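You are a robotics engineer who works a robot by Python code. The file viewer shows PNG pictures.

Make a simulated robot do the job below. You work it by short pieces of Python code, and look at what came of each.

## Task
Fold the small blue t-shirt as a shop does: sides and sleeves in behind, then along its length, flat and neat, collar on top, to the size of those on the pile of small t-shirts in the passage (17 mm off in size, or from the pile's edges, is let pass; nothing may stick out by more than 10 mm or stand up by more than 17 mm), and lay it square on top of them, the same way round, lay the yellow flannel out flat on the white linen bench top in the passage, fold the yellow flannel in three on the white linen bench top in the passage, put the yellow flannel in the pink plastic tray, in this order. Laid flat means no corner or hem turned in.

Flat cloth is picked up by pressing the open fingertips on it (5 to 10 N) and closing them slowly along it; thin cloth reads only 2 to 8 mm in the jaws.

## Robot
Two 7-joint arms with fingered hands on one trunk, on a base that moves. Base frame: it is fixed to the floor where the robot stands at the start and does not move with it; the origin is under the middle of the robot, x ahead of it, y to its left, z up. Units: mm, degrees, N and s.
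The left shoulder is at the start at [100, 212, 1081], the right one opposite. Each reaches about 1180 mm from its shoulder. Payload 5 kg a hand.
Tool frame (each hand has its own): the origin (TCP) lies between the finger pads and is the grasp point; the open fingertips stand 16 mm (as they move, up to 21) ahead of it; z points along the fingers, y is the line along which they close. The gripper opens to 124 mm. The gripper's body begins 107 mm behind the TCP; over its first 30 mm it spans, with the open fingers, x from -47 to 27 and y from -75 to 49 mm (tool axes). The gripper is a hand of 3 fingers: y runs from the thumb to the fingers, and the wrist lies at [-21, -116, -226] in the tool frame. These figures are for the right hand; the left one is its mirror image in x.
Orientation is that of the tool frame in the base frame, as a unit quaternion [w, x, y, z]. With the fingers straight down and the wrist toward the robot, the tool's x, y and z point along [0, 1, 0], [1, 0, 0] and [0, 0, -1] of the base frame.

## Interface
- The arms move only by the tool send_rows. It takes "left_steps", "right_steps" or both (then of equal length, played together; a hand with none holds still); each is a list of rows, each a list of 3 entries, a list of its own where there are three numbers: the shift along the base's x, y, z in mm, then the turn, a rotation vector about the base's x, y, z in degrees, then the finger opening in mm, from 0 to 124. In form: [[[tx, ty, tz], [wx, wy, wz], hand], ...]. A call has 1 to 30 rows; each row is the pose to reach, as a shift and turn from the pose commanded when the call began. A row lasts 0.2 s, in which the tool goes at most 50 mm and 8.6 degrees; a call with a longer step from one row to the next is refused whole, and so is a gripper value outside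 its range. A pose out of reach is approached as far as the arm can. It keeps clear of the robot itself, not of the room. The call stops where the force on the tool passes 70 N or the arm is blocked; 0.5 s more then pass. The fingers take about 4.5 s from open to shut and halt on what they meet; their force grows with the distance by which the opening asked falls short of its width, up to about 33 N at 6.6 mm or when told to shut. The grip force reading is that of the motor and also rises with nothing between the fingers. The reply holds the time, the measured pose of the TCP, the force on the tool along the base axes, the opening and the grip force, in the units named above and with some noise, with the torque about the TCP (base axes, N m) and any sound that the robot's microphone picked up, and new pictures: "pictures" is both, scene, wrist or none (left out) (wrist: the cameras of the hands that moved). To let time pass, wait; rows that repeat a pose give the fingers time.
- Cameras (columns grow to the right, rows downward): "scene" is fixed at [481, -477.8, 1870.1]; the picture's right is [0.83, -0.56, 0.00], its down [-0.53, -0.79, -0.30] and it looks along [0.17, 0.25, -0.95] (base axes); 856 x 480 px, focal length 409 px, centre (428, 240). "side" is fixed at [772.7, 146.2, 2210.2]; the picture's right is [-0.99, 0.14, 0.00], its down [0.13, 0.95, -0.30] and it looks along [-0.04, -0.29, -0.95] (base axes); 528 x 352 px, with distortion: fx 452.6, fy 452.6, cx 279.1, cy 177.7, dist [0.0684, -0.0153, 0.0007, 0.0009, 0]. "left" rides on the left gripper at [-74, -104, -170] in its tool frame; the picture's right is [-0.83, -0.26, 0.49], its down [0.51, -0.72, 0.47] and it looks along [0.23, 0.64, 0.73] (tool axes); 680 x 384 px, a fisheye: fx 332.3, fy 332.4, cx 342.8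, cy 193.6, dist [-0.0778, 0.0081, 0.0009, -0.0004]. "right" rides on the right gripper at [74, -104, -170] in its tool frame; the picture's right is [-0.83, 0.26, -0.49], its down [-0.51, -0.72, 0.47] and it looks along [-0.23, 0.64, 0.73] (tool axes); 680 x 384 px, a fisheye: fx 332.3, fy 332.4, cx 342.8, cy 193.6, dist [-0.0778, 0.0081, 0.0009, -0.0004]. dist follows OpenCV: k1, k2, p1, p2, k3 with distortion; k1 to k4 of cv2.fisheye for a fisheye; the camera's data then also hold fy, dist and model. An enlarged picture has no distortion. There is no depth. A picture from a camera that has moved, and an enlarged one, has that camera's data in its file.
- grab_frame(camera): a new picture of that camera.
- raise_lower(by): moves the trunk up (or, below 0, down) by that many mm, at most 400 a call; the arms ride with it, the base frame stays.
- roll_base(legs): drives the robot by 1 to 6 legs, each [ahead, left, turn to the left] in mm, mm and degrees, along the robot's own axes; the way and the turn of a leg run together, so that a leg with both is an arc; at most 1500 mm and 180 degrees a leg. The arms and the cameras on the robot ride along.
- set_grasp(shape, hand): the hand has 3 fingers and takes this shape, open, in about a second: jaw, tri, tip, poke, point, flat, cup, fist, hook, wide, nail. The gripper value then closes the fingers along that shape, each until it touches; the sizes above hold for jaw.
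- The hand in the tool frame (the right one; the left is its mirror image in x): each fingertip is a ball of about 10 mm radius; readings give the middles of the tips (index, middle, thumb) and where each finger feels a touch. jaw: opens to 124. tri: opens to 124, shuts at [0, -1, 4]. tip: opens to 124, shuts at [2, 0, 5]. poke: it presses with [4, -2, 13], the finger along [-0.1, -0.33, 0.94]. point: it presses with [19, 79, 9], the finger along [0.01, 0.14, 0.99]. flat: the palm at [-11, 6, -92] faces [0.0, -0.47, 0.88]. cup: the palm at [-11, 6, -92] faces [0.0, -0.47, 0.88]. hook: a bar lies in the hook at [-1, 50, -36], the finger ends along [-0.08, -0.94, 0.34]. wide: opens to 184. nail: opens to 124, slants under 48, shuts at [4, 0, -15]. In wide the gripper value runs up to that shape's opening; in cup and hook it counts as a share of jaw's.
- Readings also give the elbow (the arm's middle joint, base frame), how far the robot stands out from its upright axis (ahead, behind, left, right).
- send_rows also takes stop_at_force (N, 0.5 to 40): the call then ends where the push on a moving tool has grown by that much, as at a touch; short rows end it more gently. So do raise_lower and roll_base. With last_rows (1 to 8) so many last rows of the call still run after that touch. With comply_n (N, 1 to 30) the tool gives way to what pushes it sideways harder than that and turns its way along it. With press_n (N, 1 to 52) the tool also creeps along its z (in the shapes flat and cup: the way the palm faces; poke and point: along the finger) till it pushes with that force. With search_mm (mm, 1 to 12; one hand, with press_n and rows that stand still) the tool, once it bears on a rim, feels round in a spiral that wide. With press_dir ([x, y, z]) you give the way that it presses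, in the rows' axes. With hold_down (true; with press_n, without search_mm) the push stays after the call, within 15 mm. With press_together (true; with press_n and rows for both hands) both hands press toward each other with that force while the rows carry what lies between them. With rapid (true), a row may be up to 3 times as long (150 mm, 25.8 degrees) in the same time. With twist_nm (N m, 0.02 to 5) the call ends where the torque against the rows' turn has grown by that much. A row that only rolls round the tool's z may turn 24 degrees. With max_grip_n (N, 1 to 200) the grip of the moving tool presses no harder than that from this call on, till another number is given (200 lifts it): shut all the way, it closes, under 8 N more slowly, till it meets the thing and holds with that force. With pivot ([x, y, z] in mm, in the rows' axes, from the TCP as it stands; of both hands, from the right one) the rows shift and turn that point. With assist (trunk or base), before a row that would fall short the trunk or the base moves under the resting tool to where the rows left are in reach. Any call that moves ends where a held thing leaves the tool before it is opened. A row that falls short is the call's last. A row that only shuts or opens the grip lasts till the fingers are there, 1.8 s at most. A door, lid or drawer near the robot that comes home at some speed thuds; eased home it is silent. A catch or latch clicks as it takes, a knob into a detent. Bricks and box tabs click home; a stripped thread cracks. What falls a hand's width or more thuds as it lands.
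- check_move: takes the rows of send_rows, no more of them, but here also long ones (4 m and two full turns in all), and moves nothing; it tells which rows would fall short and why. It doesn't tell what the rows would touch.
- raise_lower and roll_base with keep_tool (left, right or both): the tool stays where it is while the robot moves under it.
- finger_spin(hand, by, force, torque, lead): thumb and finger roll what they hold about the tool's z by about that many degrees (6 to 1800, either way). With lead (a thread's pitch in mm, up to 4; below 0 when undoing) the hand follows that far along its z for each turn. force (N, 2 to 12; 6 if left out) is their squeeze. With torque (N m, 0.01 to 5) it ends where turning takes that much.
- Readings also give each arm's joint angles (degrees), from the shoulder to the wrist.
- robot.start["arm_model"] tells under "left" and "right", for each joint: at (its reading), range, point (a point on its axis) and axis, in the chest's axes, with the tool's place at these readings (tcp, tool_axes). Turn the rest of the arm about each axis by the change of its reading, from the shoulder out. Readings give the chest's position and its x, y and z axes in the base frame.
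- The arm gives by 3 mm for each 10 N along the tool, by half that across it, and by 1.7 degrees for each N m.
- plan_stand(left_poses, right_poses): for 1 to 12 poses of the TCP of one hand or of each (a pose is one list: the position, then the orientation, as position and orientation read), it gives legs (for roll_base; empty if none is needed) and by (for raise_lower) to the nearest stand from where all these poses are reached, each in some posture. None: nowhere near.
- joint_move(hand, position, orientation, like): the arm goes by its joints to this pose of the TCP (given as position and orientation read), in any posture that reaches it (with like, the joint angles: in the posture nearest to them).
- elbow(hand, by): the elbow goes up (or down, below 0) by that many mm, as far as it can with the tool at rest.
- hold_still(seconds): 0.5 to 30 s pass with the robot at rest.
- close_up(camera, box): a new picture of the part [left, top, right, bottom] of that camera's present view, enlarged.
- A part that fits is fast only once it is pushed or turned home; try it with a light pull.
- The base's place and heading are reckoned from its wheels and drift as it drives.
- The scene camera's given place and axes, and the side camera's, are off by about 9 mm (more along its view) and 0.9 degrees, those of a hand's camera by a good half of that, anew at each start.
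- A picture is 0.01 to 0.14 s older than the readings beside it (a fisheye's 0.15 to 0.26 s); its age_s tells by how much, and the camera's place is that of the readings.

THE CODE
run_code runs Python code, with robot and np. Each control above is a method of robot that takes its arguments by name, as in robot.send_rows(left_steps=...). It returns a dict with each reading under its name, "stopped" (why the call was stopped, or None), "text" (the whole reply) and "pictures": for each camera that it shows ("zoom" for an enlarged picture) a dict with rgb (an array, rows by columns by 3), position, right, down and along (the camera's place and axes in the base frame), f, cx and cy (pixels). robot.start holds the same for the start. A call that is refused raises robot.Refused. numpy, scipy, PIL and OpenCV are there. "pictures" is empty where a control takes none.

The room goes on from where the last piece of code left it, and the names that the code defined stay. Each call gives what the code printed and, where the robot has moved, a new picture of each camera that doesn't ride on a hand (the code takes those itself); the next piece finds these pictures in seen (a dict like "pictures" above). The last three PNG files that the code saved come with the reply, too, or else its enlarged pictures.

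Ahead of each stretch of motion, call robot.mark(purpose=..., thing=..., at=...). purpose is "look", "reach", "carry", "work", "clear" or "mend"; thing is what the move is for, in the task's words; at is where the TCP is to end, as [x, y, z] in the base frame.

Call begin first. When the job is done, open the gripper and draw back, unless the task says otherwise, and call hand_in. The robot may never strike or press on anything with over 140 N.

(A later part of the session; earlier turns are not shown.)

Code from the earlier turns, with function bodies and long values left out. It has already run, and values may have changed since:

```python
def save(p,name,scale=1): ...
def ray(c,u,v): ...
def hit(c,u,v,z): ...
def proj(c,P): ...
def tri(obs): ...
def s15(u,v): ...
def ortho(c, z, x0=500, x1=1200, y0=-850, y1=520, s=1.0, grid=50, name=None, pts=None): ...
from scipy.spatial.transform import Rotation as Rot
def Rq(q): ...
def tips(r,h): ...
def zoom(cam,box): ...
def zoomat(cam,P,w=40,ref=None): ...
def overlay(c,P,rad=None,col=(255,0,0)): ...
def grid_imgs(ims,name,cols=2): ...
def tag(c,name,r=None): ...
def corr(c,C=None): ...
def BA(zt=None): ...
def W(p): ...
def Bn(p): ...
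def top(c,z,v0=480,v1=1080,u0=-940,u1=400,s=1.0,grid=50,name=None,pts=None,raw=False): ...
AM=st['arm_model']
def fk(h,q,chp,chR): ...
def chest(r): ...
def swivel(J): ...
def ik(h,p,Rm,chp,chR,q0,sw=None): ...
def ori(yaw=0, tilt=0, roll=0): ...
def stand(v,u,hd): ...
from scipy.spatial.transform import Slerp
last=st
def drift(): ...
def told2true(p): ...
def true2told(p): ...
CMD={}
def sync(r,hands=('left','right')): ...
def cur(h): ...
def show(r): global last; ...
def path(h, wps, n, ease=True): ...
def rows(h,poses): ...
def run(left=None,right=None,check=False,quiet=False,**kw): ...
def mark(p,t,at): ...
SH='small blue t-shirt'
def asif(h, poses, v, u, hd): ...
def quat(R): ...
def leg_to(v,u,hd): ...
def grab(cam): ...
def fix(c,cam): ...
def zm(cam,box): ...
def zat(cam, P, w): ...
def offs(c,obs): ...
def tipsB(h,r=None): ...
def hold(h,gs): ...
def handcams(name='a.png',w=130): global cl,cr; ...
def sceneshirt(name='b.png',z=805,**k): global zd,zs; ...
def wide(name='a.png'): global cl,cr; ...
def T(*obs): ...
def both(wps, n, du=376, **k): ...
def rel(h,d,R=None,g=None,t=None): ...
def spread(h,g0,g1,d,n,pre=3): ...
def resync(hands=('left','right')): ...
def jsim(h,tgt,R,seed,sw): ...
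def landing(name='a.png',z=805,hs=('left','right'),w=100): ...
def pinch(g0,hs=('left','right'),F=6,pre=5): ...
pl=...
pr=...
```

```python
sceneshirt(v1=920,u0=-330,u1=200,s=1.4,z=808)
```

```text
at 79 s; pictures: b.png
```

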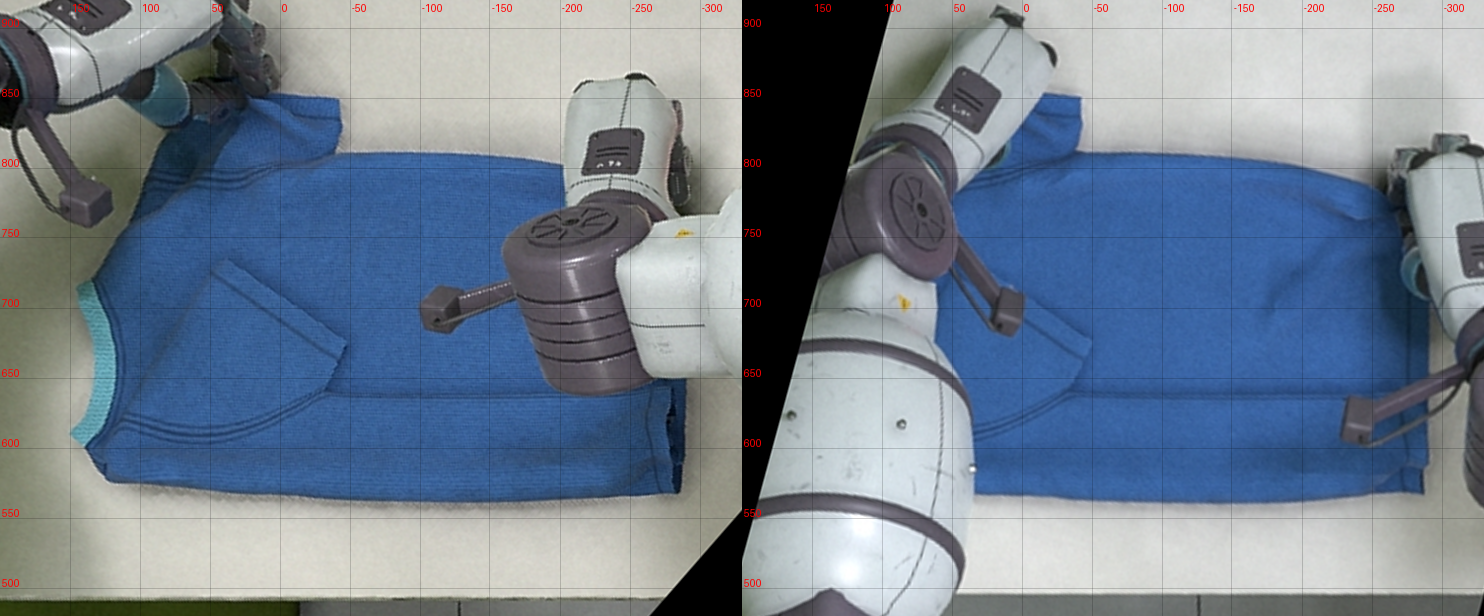

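```python
pl=path('left',[([838,28,852],ori(-27,5),0,1),([760,28,898],ori(-10,20),0,3),([693,28,882],ori(5,35),0,4.6),([652,28,842],ori(15,42),0,6)],20)
pr=path('right',[([766,-271,835],ori(0,7),0,1),([742,-271,852],ori(0,20),0,3),([714,-271,848],ori(0,35),0,4.6),([697,-271,834],ori(0,42),0,6)],20)
run(left=pl,right=pr,check=True)
mark('work',SH,[652,28,842])
r=run(left=pl,right=pr);resync()
sceneshirt(v1=920,u0=-330,u1=200,s=1.4,z=810);wide()
```

```text
every row is in reach
left fingertips at the last pose, as now bent (base frame): [[660.0, 111.0, 847.0], [651.0, 128.0, 847.0], [644.0, 112.0, 839.0]]
right fingertips at the last pose, as now bent (base frame): [[743.0, -173.0, 839.0], [741.0, -196.0, 836.0], [729.0, -182.0, 829.0]]
t 83.6 stopped None
  left [651.4  29.1 843.1] F [ 1.4 -1.2 -0.6] w 2.7 g 32.9 elb [ 134.  248. 1156.] sw 115 [ 22 102 -15 137 -18 -61 117]
  right [ 697.3 -270.8  833.6] F [-0.9  2.  -1.4] w 5.1 g 33.7 elb [ 598. -661. 1126.] sw -112 [ 134    8 -118  121   14 -107  122]
   {"left joints allow a turn about the tool's z of": [290.0, -10.0], "right joints allow a turn about the tool's z of": [40.0, -110.0]}
at 84 s; pictures: scene, side, b.png, a.png
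```

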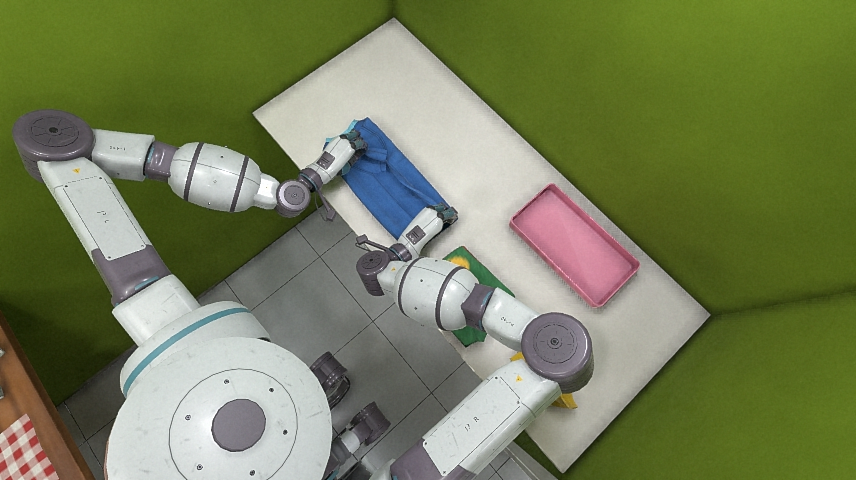

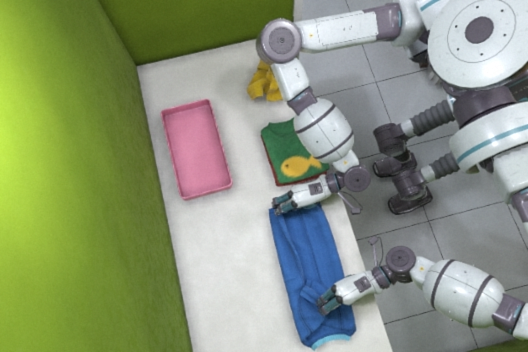

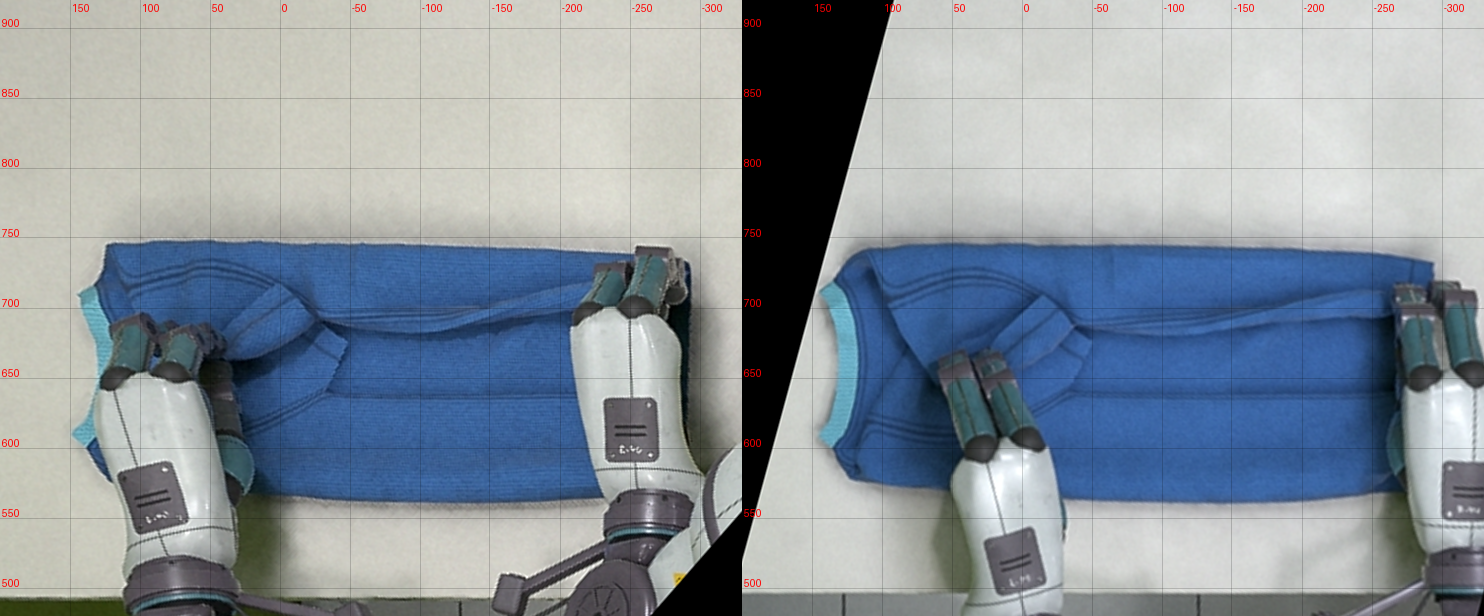

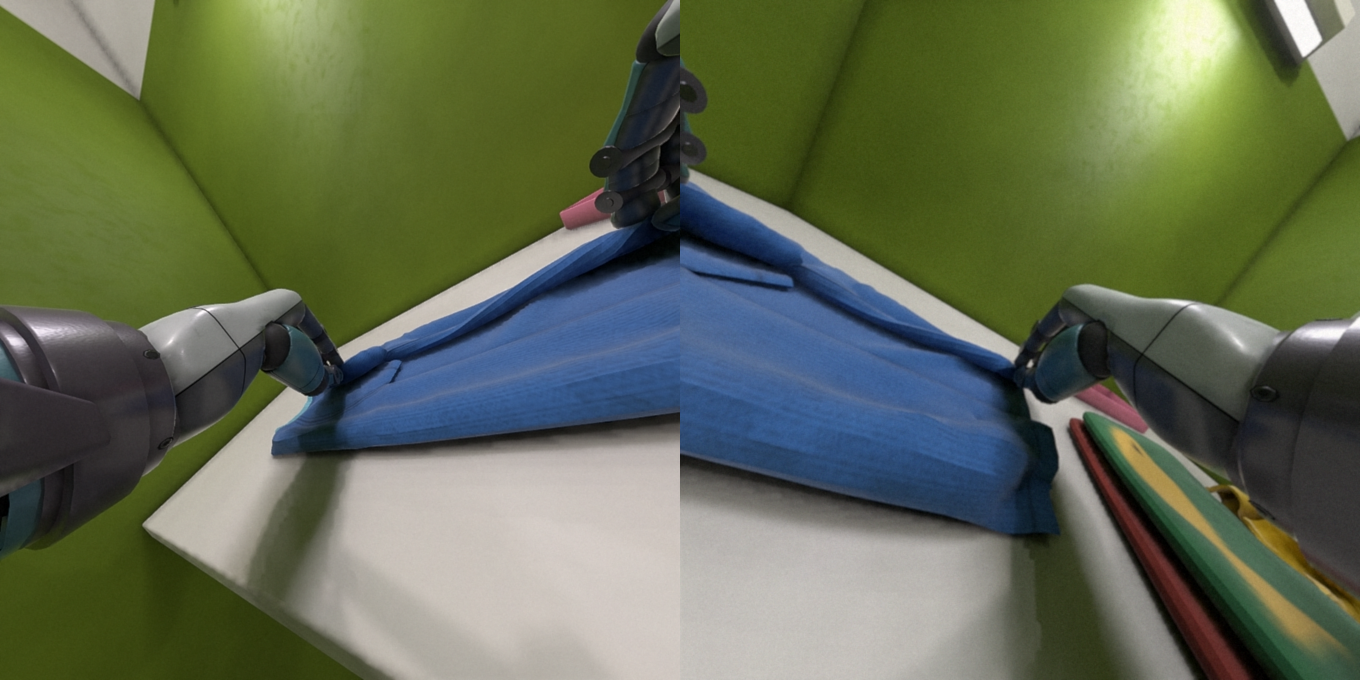

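```python
mark('clear',SH,[640,28,850])
pl=path('left',[rel('left',[-8,0,3],None,32)],7,ease=False)
pr=path('right',[rel('right',[-8,0,5],None,30)],7,ease=False)
r=run(left=pl,right=pr);resync()
sceneshirt(v1=820,u0=-330,u1=200,s=1.4,z=810)
e1=zat('left',[680,0,820],90);e2=zat('right',[690,-200,820],110);grid_imgs([e1['rgb'],e2['rgb']],'a.png')
```

```text
t 85.6 stopped None
  left [643.1  29.1 845.9] F [ 1.2 -1.3 -0.4] w 28.9 g 0.1 elb [ 134.  245. 1171.] sw 117 [ 24 104 -19 138 -19 -61 119]
  right [ 689.9 -270.9  838.3] F [-1.1  1.9 -1.3] w 28.5 g 0.0 elb [ 598. -661. 1126.] sw -111 [ 134    8 -117  122   15 -108  122]
   {"left joints allow a turn about the tool's z of": [290.0, -90.0], "right joints allow a turn about the tool's z of": [40.0, -110.0]}
at 86 s; pictures: scene, side, b.png, a.png
```

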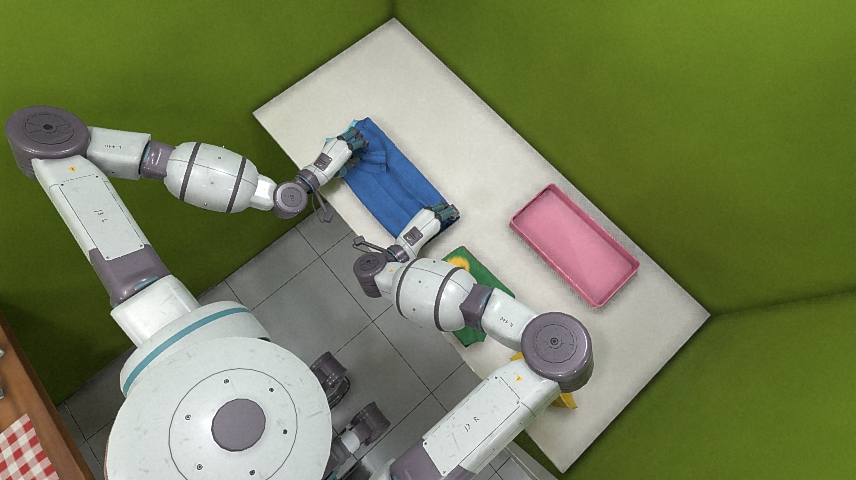

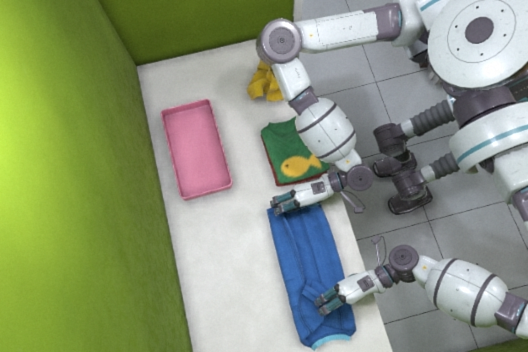

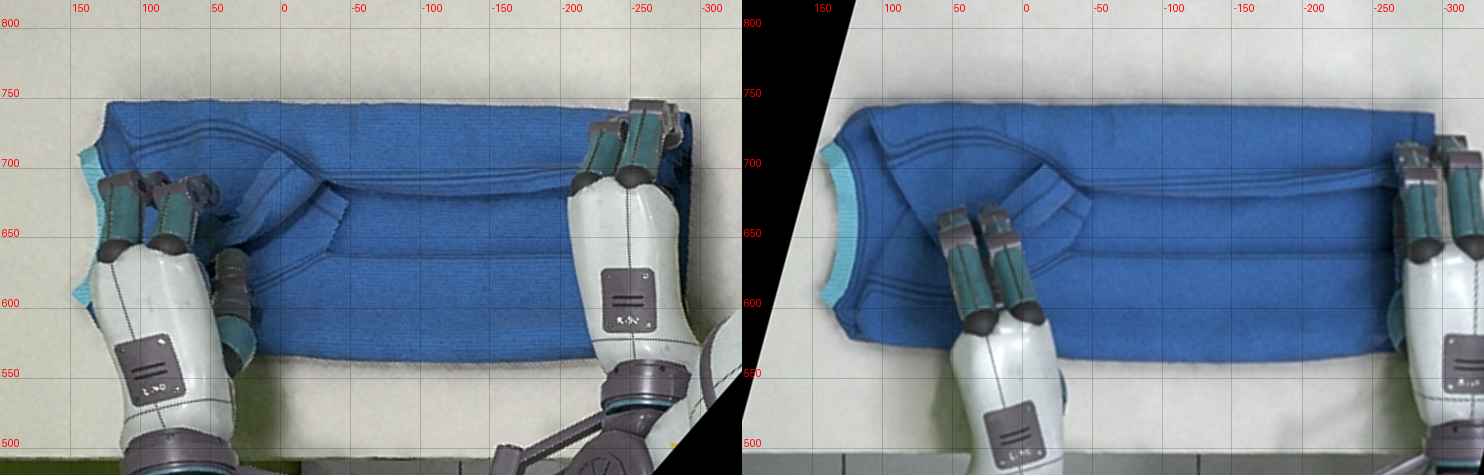

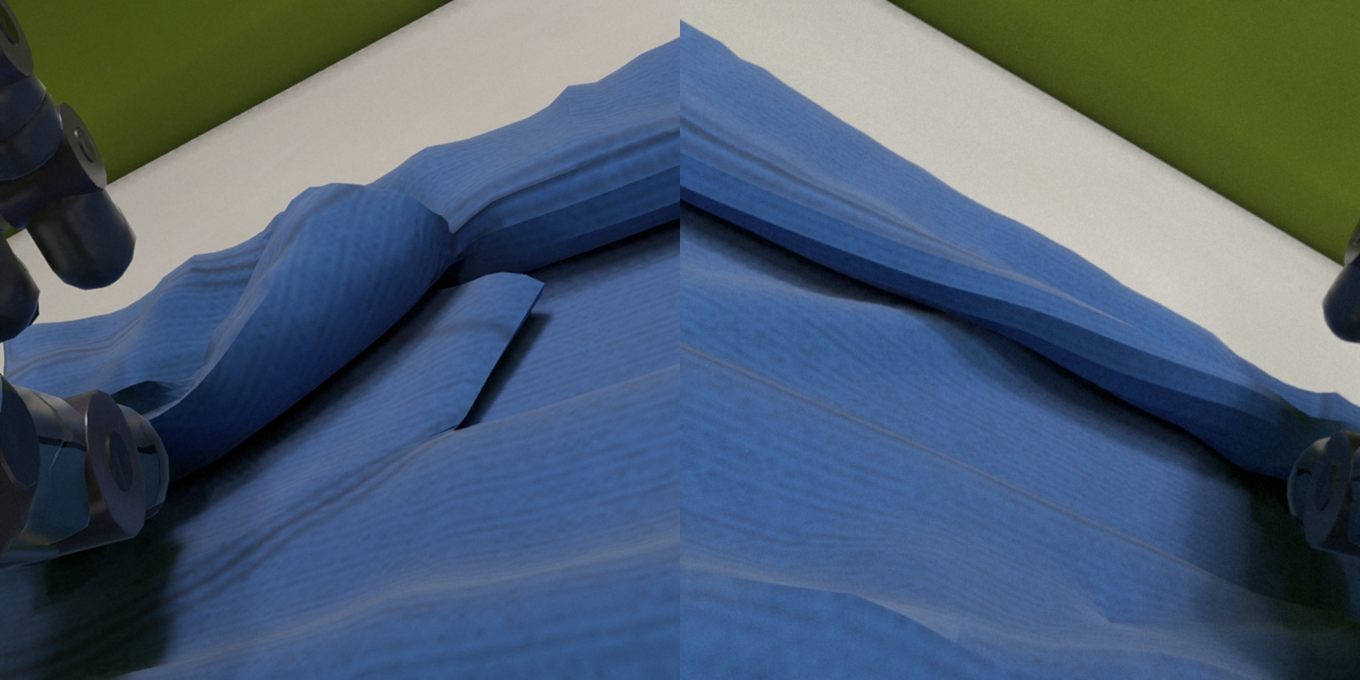

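```python
pl=path('left',[([615,26,846],ori(12,28),32),([585,24,848],ori(8,15),32)],8)
pr=path('right',[([668,-268,838],ori(0,25),30),([635,-266,838],ori(0,10),30)],8)
run(left=pl,right=pr,check=True)
r=run(left=pl,right=pr);resync()
sceneshirt(v1=820,u0=-330,u1=200,s=1.4,z=810)
e1=zat('left',[680,0,820],90);e2=zat('right',[690,-200,820],110);grid_imgs([e1['rgb'],e2['rgb']],'a.png')
```

```text
every row is in reach
left fingertips at the last pose, as now bent (base frame): [[611.0, 94.0, 850.0], [604.0, 118.0, 850.0], [561.0, 90.0, 838.0]]
right fingertips at the last pose, as now bent (base frame): [[692.0, -174.0, 838.0], [696.0, -197.0, 838.0], [644.0, -188.0, 830.0]]
t 87.7 stopped None
  left [585.9  23.7 848.5] F [ 0.5 -0.3 -0.4] w 29.3 g 0.1 elb [ 151.  160. 1364.] sw 139 [ 29 129 -24 138   6 -32 123]
  right [ 634.4 -266.6  837.9] F [-0.2  0.6 -0.8] w 28.7 g 0.2 elb [ 595. -708. 1122.] sw -100 [ 132   14 -100  122   46  -97  112]
   {"left joints allow a turn about the tool's z of": [360.0, -100.0], "right joints allow a turn about the tool's z of": [60.0, -270.0]}
at 88 s; pictures: scene, side, b.png, a.png
```

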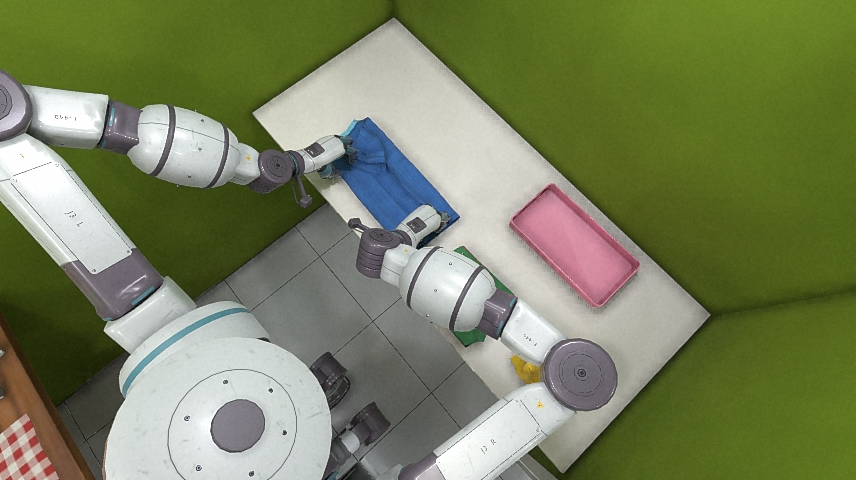

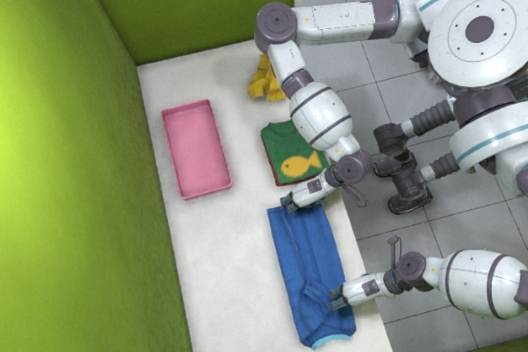

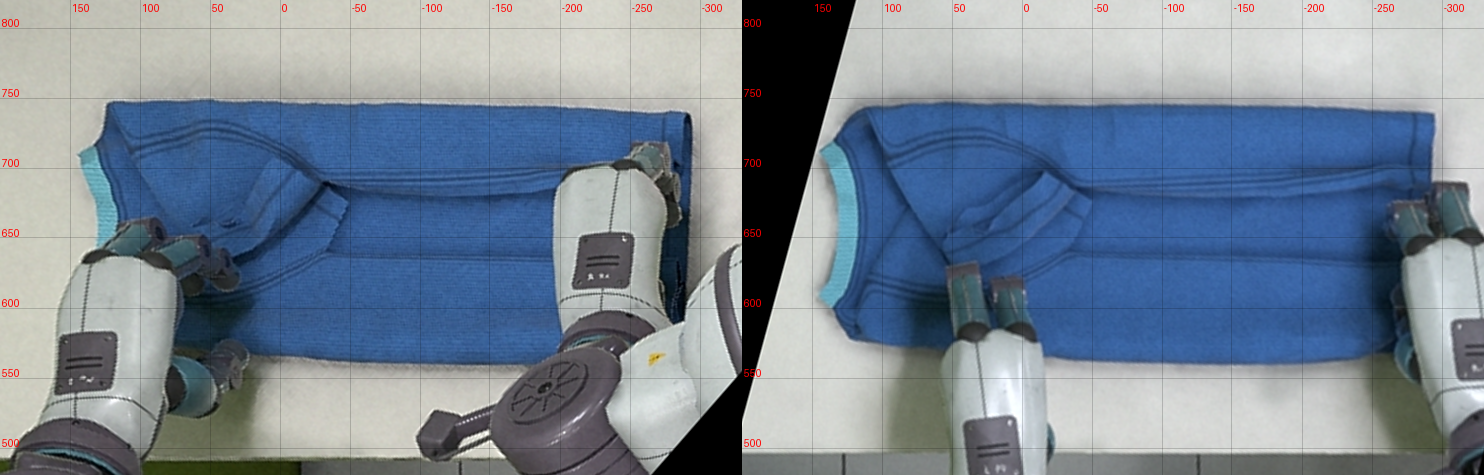

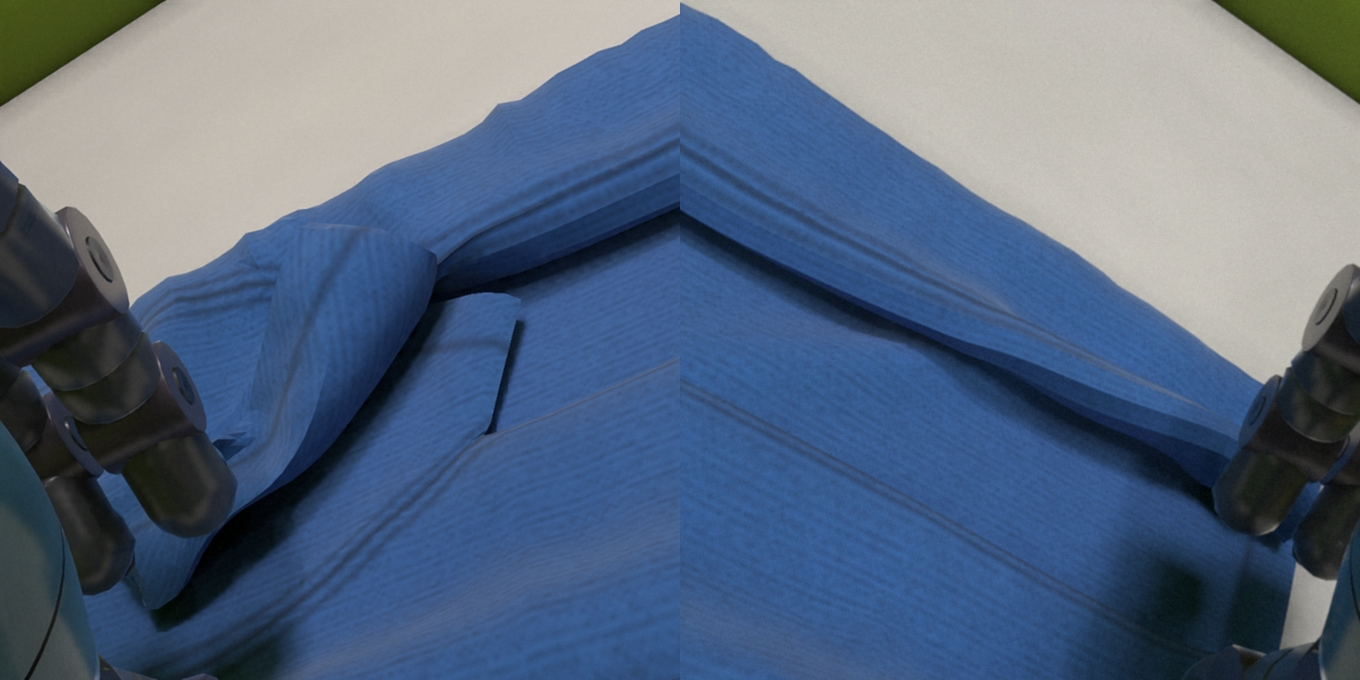

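```python
e3=zat('side',[670,10,820],30);e4=zat('scene',[670,10,820],35);e5=zat('right',[670,10,820],50)
save(e3,'a.png',1.5);save(e4,'b.png');save(e5,'c.png')
```

```text
at 88 s; pictures: a.png, b.png, c.png
```

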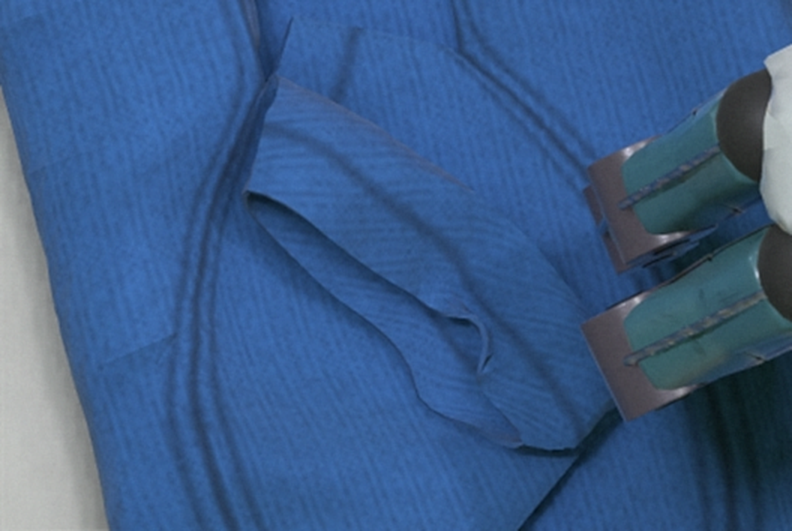

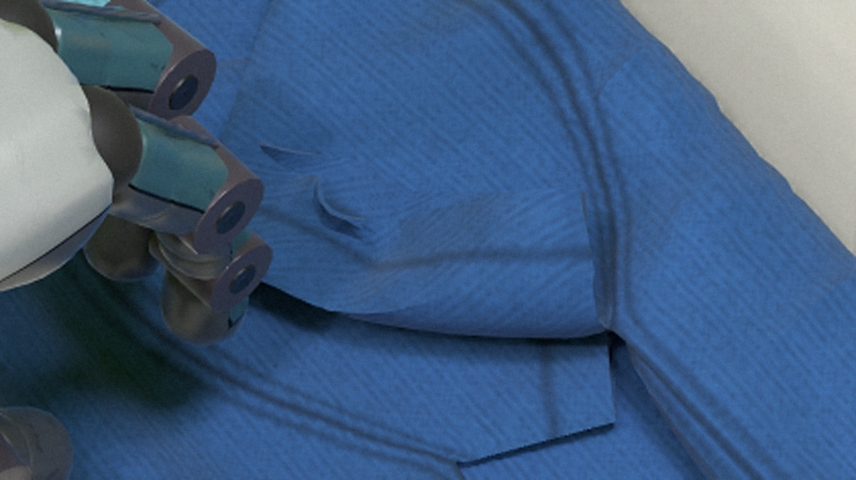

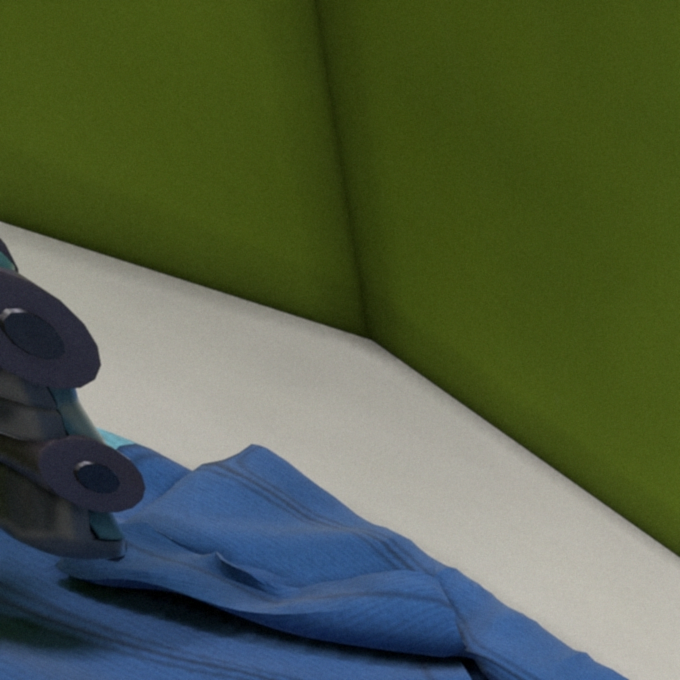

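```python
print('cuff corner',T((e3,*s15(247,192)),(e4,582,192),(e5,437,570)))
print('armpit',T((e3,*s15(280,76)),(e4,608,328),(e5,466,655)))
print('kink',T((e3,*s15(483,372)),(e4,318,179),(e5,218,553)))
print('1st sleeve corner',T((e3,*s15(293,18)),(e4,613,423),(e1,520,297)))
print('1st armpit',T((e3,*s15(463,52)),(e4,459,464),(e1,486,435)))
top(e3,825,v0=600,v1=760,u0=-80,u1=120,s=4,grid=10,name='a.png');
```

```text
cuff corner (array([698.1, -12.8, 843.5]), [1.2, 2.0, 3.0])
armpit (array([684.2, -35.4, 819.7]), [1.9, 3.2, 2.6])
kink (array([657.6,  38. , 823.8]), [1.2, 2.0, 2.4])
1st sleeve corner (array([675.8, -48.2, 809.9]), [1.2, 1.3, 2.3])
1st armpit (array([641.1, -31.2, 807.2]), [1.1, 1.7, 2.2])
at 88 s; pictures: a.png
```

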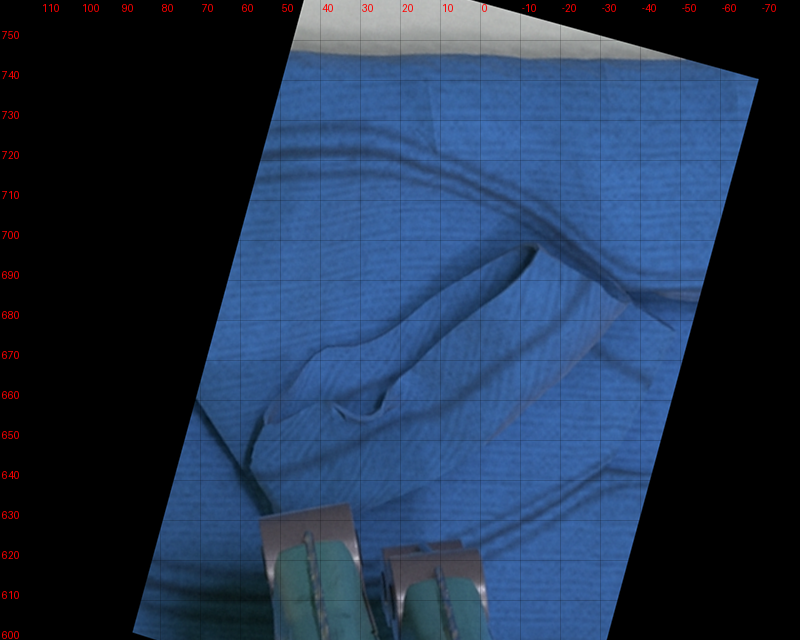

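```python
pl=path('left',[([610,20,872],ori(18,3),50),([668,8,880],ori(30,-10),60),([678,10,846],ori(32,-12),60)],12)
run(left=pl,check=True)
print(robot.check_move(left_steps=rows('left',pl+[([586,-48,843],ori(32,-12),60)]))['text'])
mark('mend',SH,[586,-48,843])
r=run(left=pl);resync()
e1=zat('left',[690,20,825],100);e5=zat('right',[680,15,825],50);grid_imgs([e1['rgb'],e5['rgb']],'a.png');print(tipsB('left').round(0))
```

```text
every row is in reach
left fingertips at the last pose, as now bent (base frame): [[702.0, 102.0, 835.0], [686.0, 122.0, 835.0], [657.0, 78.0, 847.0]]
every row is in reach
left fingertips at the last pose, as now bent (base frame): [[618.0, 33.0, 832.0], [602.0, 53.0, 832.0], [573.0, 8.0, 844.0]]
t 90.7 stopped None
  left [677.9   9.8 845.8] F [-0.7  0.2  0.4] w 57.2 g 0.1 elb [ 290.  100. 1378.] sw 143 [  8 138   3 115  89 -37  82]
  right [ 634.4 -266.3  838.4] F [-0.1  0.2 -0.2] w 28.7 g 0.0 elb [ 595. -707. 1121.] sw -99 [ 132   14 -100  122   46  -97  112]
   {"left joints allow a turn about the tool's z of": [220.0, -130.0]}
[[715.  22. 832.]
 [701.  43. 833.]
 [644. -11. 850.]]
at 91 s; pictures: scene, side, a.png
```

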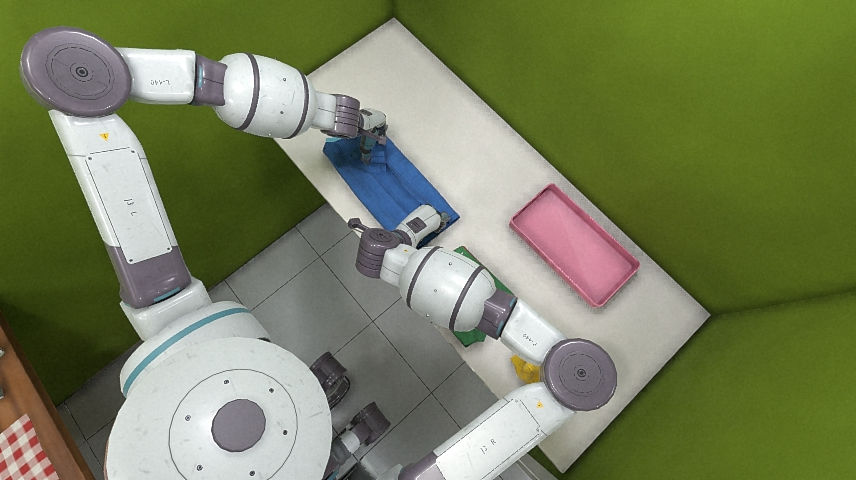

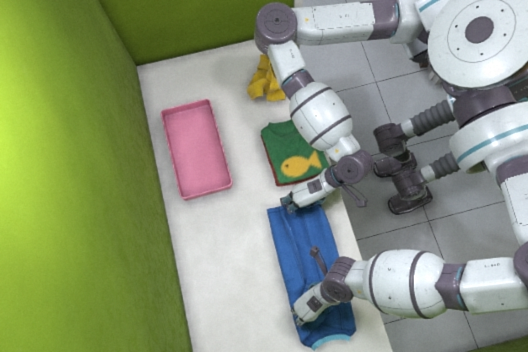

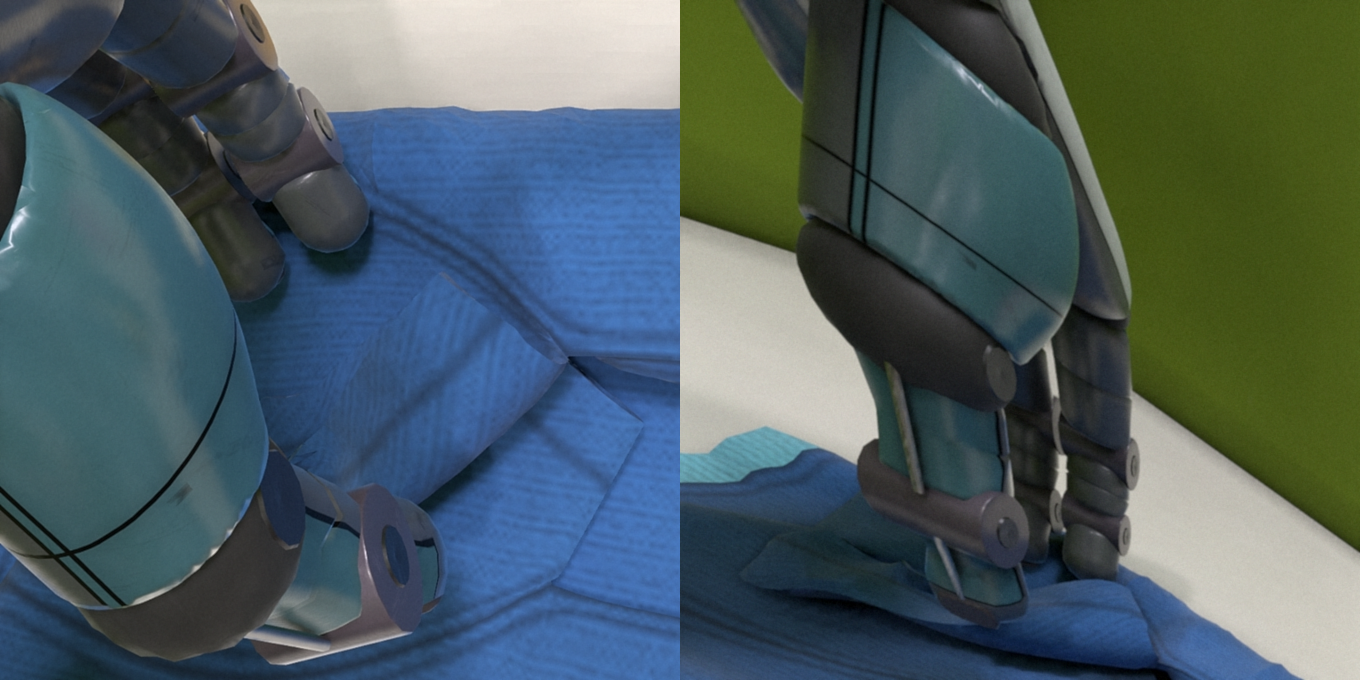

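```python
pl=path('left',[([664,2,841],None,60),([620,-24,841],None,60),([580,-46,840],None,60)],12)
r=run(left=pl);resync()
sceneshirt(v1=820,u0=-330,u1=200,s=1.4,z=810)
e1=zat('left',[650,0,820],110);e5=zat('right',[660,0,820],50);grid_imgs([e1['rgb'],e5['rgb']],'a.png')
```

```text
t 93.4 stopped None
  left [580.5 -45.9 840. ] F [-0.7  0.2  0.8] w 57.2 g 0.0 elb [ 231.  146. 1357.] sw 133 [ 15 130   4 132  75 -48  95]
  right [ 634.5 -266.1  838.6] F [-0.3  0.6 -0.5] w 28.7 g 0.0 elb [ 595. -707. 1121.] sw -100 [ 132   14 -100  122   46  -97  112]
   {"left joints allow a turn about the tool's z of": [240.0, -110.0]}
at 93 s; pictures: scene, side, b.png, a.png
```

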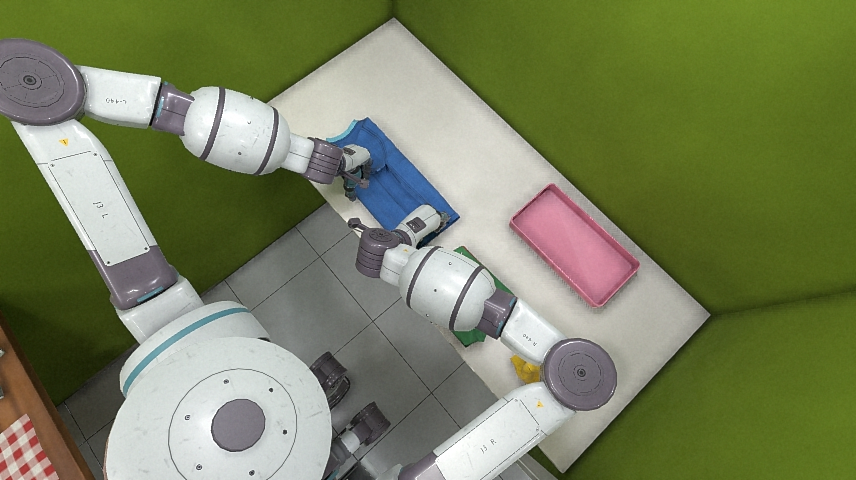

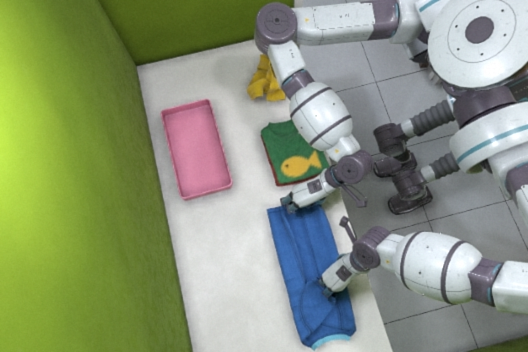

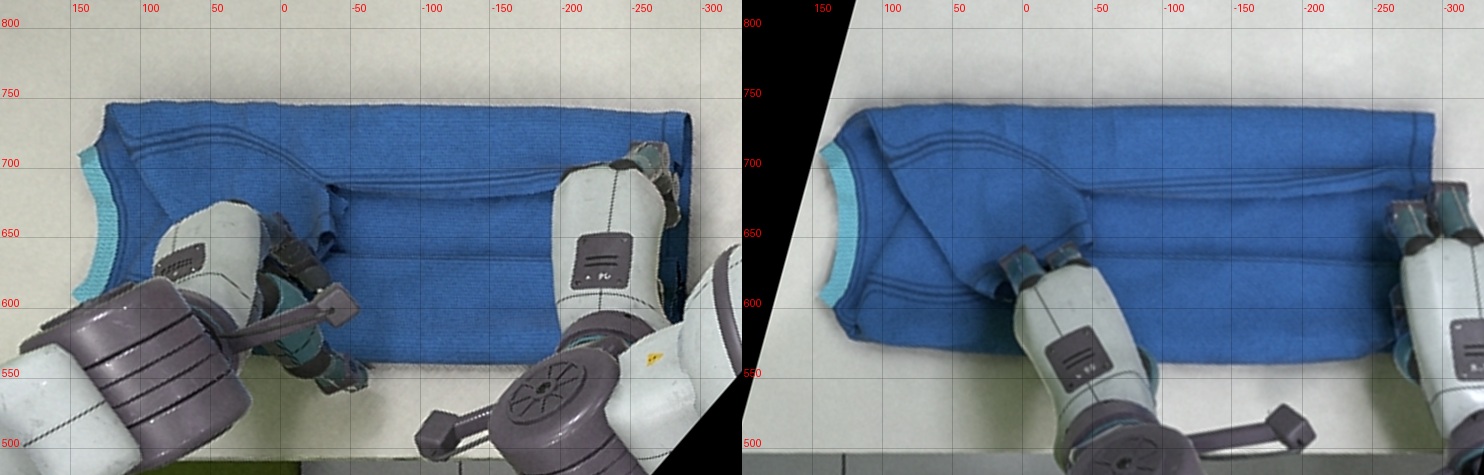

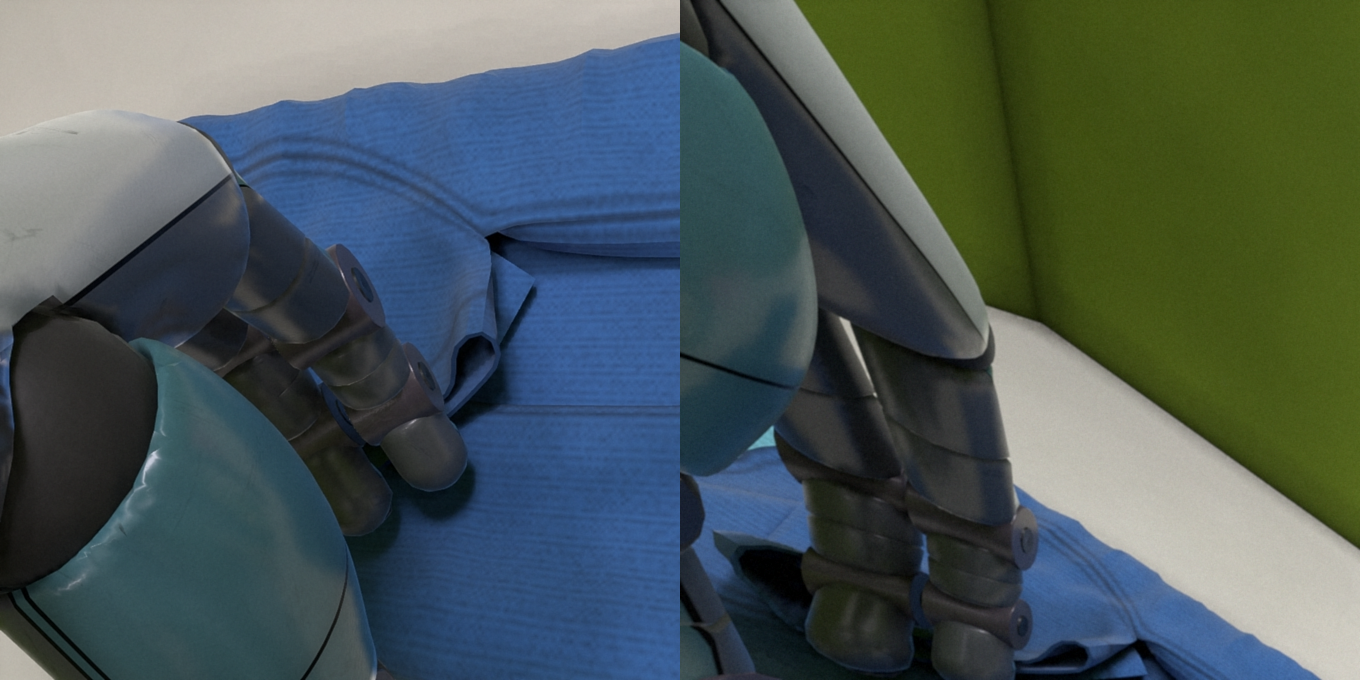

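```python
def jac(h,q,c1,c2):
    m=AM[h]; R=np.eye(3);t=np.zeros(3);Ps=[];As=[]
    for i in range(7):
        pt=np.array(m['point'][i]);ax=np.array(m['axis'][i]);ax=ax/np.linalg.norm(ax)
        Ps.append(c1+c2@(R@pt+t));As.append(c2@R@ax)
        Ri=Rot.from_rotvec(ax*np.radians(q[i]-m['at'][i])).as_matrix()
        t=R@(pt-Ri@pt)+t;R=R@Ri
    p=c1+c2@(R@np.array(m['tcp'])+t);Rm=c2@R@np.array(m['tool_axes']).T
    Jm=np.array([np.concatenate([np.cross(a,p-P)/1000,a]) for a,P in zip(As,Ps)]).T
    return p,Rm,Jm,np.array(Ps)
def follow(h,q,poses,c1,c2,wt=np.ones(7),k=0.0,sub=2):
    rg=np.array(AM[h]['range'],float);q=np.array(q,float);out=[]
    for p,R,g in poses:
        pw=W(p);Rw=R.as_matrix()
        for it in range(4):
            a,b,Jm,Ps=jac(h,q,c1,c2)
            e=np.concatenate([(pw-a)/1000,Rot.from_matrix(Rw@b.T).as_rotvec()])
            w=wt.copy()
            for _ in range(3):
                Wi=np.diag(w);Jp=Wi@Jm.T@np.linalg.inv(Jm@Wi@Jm.T+1e-6*np.eye(6))
                dq=np.degrees(Jp@e)
                if it==0 and k:
                    x=(q-rg.mean(1))/(0.5*(rg[:,1]-rg[:,0])); dq+=(np.eye(7)-Jp@Jm)@(-k*w*x**3)
                bad=((q+dq>rg[:,1]-1)&(dq>0))|((q+dq<rg[:,0]+1)&(dq<0))
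                if not (bad&(w>1e-5)).any(): break
                w[bad]=1e-6
            q=np.clip(q+dq*min(1,25/np.abs(dq).max()),rg[:,0]+1,rg[:,1]-1)
        a,b,Jm,Ps=jac(h,q,c1,c2)
        out.append((q.copy(),np.linalg.norm(pw-a),Ps))
    return out
def lin(p0,R0_,p1,R1,n=12):
    s=np.arange(1,n+1)/n
    return list(zip(np.array(p0)+np.outer(s,np.array(p1)-np.array(p0)),Slerp([0,1],Rot.concatenate([R0_,R1]))(s),[0]*n))
c1,c2=chest(last);c1=told2true(c1)
data=[('left',[124.8,49.9,-60.8,98.1,71.2,-87.6,33.5],[859.5,178.5,839.5],ori(),[105,65,-61,76,76,-61,6]),
('left',[103,64,-61,76,75,-58,7],[985.5,113.6,1165],ori(0,30),[123,54,-53,70,65,-55,9]),
('left',[123,54,-53,70,65,-55,9],[791.5,113.7,1025.7],ori(0,30),[101,83,-52,107,62,-42,31]),
('left',[101,83,-52,107,62,-42,31],[563.3,114.3,831.2],ori(0,30),[111,111,-95,131,10,-18,78]),
('left',[82,119,-64,133,39,-15,64],[569.3,116.7,825],ori(-30,0),[19,138,-31,114,35,24,68]),
('left',[-14,138,12,84,-3,24,118],[651.4,29.1,843.1],ori(15,42),[22,102,-15,137,-18,-61,117]),
('left',[24,104,-19,138,-19,-61,119],[585.9,23.7,848.5],ori(8,15),[29,129,-24,138,6,-32,123]),
('right',[146.9,26.2,-93.9,110.1,72.1,-86.8,87.6],[857.6,-207.5,840.2],ori(),[133,6,-101,81,61,-74,84]),
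('right',[149,10,-97,75,49,-70,77],[788.8,-262.6,1023.9],ori(0,30),[147,15,-101,110,41,-88,102]),
('right',[134,16,-102,103,53,-80,96],[697.3,-270.8,833.6],ori(0,42),[134,8,-118,121,14,-107,122])]
for h,q0,p1,R1,q1 in data:
    a,b,_,_=jac(h,q0,c1,c2)
    print(h,q1)
    for k in (0,5):
        o=follow(h,q0,lin(Bn(a),Rot.from_matrix(b),p1,R1),c1,c2,k=k); print('    k',k,o[-1][0].round(0),round(o[-1][1],1),round(swivel(o[-1][2])),'true',round(swivel(jac(h,q1,c1,c2)[3])))
```

```text
left [105, 65, -61, 76, 76, -61, 6]
    k 0 [106.  65. -62.  76.  76. -60.   6.] 0.0 77 true 77
    k 5 [104.  64. -59.  76.  75. -61.   6.] 0.0 76 true 77
left [123, 54, -53, 70, 65, -55, 9]
    k 0 [123.  54. -53.  70.  65. -55.   9.] 0.0 60 true 59
    k 5 [121.  53. -50.  70.  63. -56.   9.] 0.0 57 true 59
left [101, 83, -52, 107, 62, -42, 31]
    k 0 [103.  84. -54. 107.  62. -41.  31.] 0.0 80 true 80
    k 5 [ 99.  83. -49. 107.  62. -41.  31.] 0.0 79 true 80
left [111, 111, -95, 131, 10, -18, 78]
    k 0 [109. 111. -94. 130.   8. -17.  80.] 0.0 105 true 105
    k 5 [108. 111. -93. 130.   6. -17.  82.] 0.0 106 true 105
left [19, 138, -31, 114, 35, 24, 68]
    k 0 [ 17. 140. -32. 114.  41.  26.  63.] 0.0 160 true 157
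    k 5 [ 18. 140. -32. 114.  39.  25.  64.] 0.0 159 true 157
left [22, 102, -15, 137, -18, -61, 117]
    k 0 [ 20. 102. -15. 137. -19. -61. 118.] 0.0 116 true 115
    k 5 [ 27.  98. -19. 137. -17. -60. 113.] 0.0 111 true 115
left [29, 129, -24, 138, 6, -32, 123]
    k 0 [ 30. 129. -24. 138.   6. -32. 123.] 0.0 139 true 139
    k 5 [ 35. 123. -25. 138.  15. -34. 109.] 0.0 131 true 139
right [133, 6, -101, 81, 61, -74, 84]
    k 0 [ 133.    6. -101.   80.   61.  -74.   84.] 0.0 -102 true -102
    k 5 [128.   7. -94.  80.  55. -79.  81.] 0.0 -94 true -102
right [147, 15, -101, 110, 41, -88, 102]
    k 0 [ 147.   16. -101.  110.   40.  -89.  102.] 0.0 -109 true -109
    k 5 [136.  16. -90. 110.  33. -95.  93.] 0.0 -96 true -109
right [134, 8, -118, 121, 14, -107, 122]
    k 0 [ 134.    8. -118.  121.   14. -107.  122.] 0.0 -111 true -112
    k 5 [ 124.   12. -109.  121.    5. -109.  110.] 0.0 -99 true -112
at 93 s; pictures: none, as the robot has not moved
```

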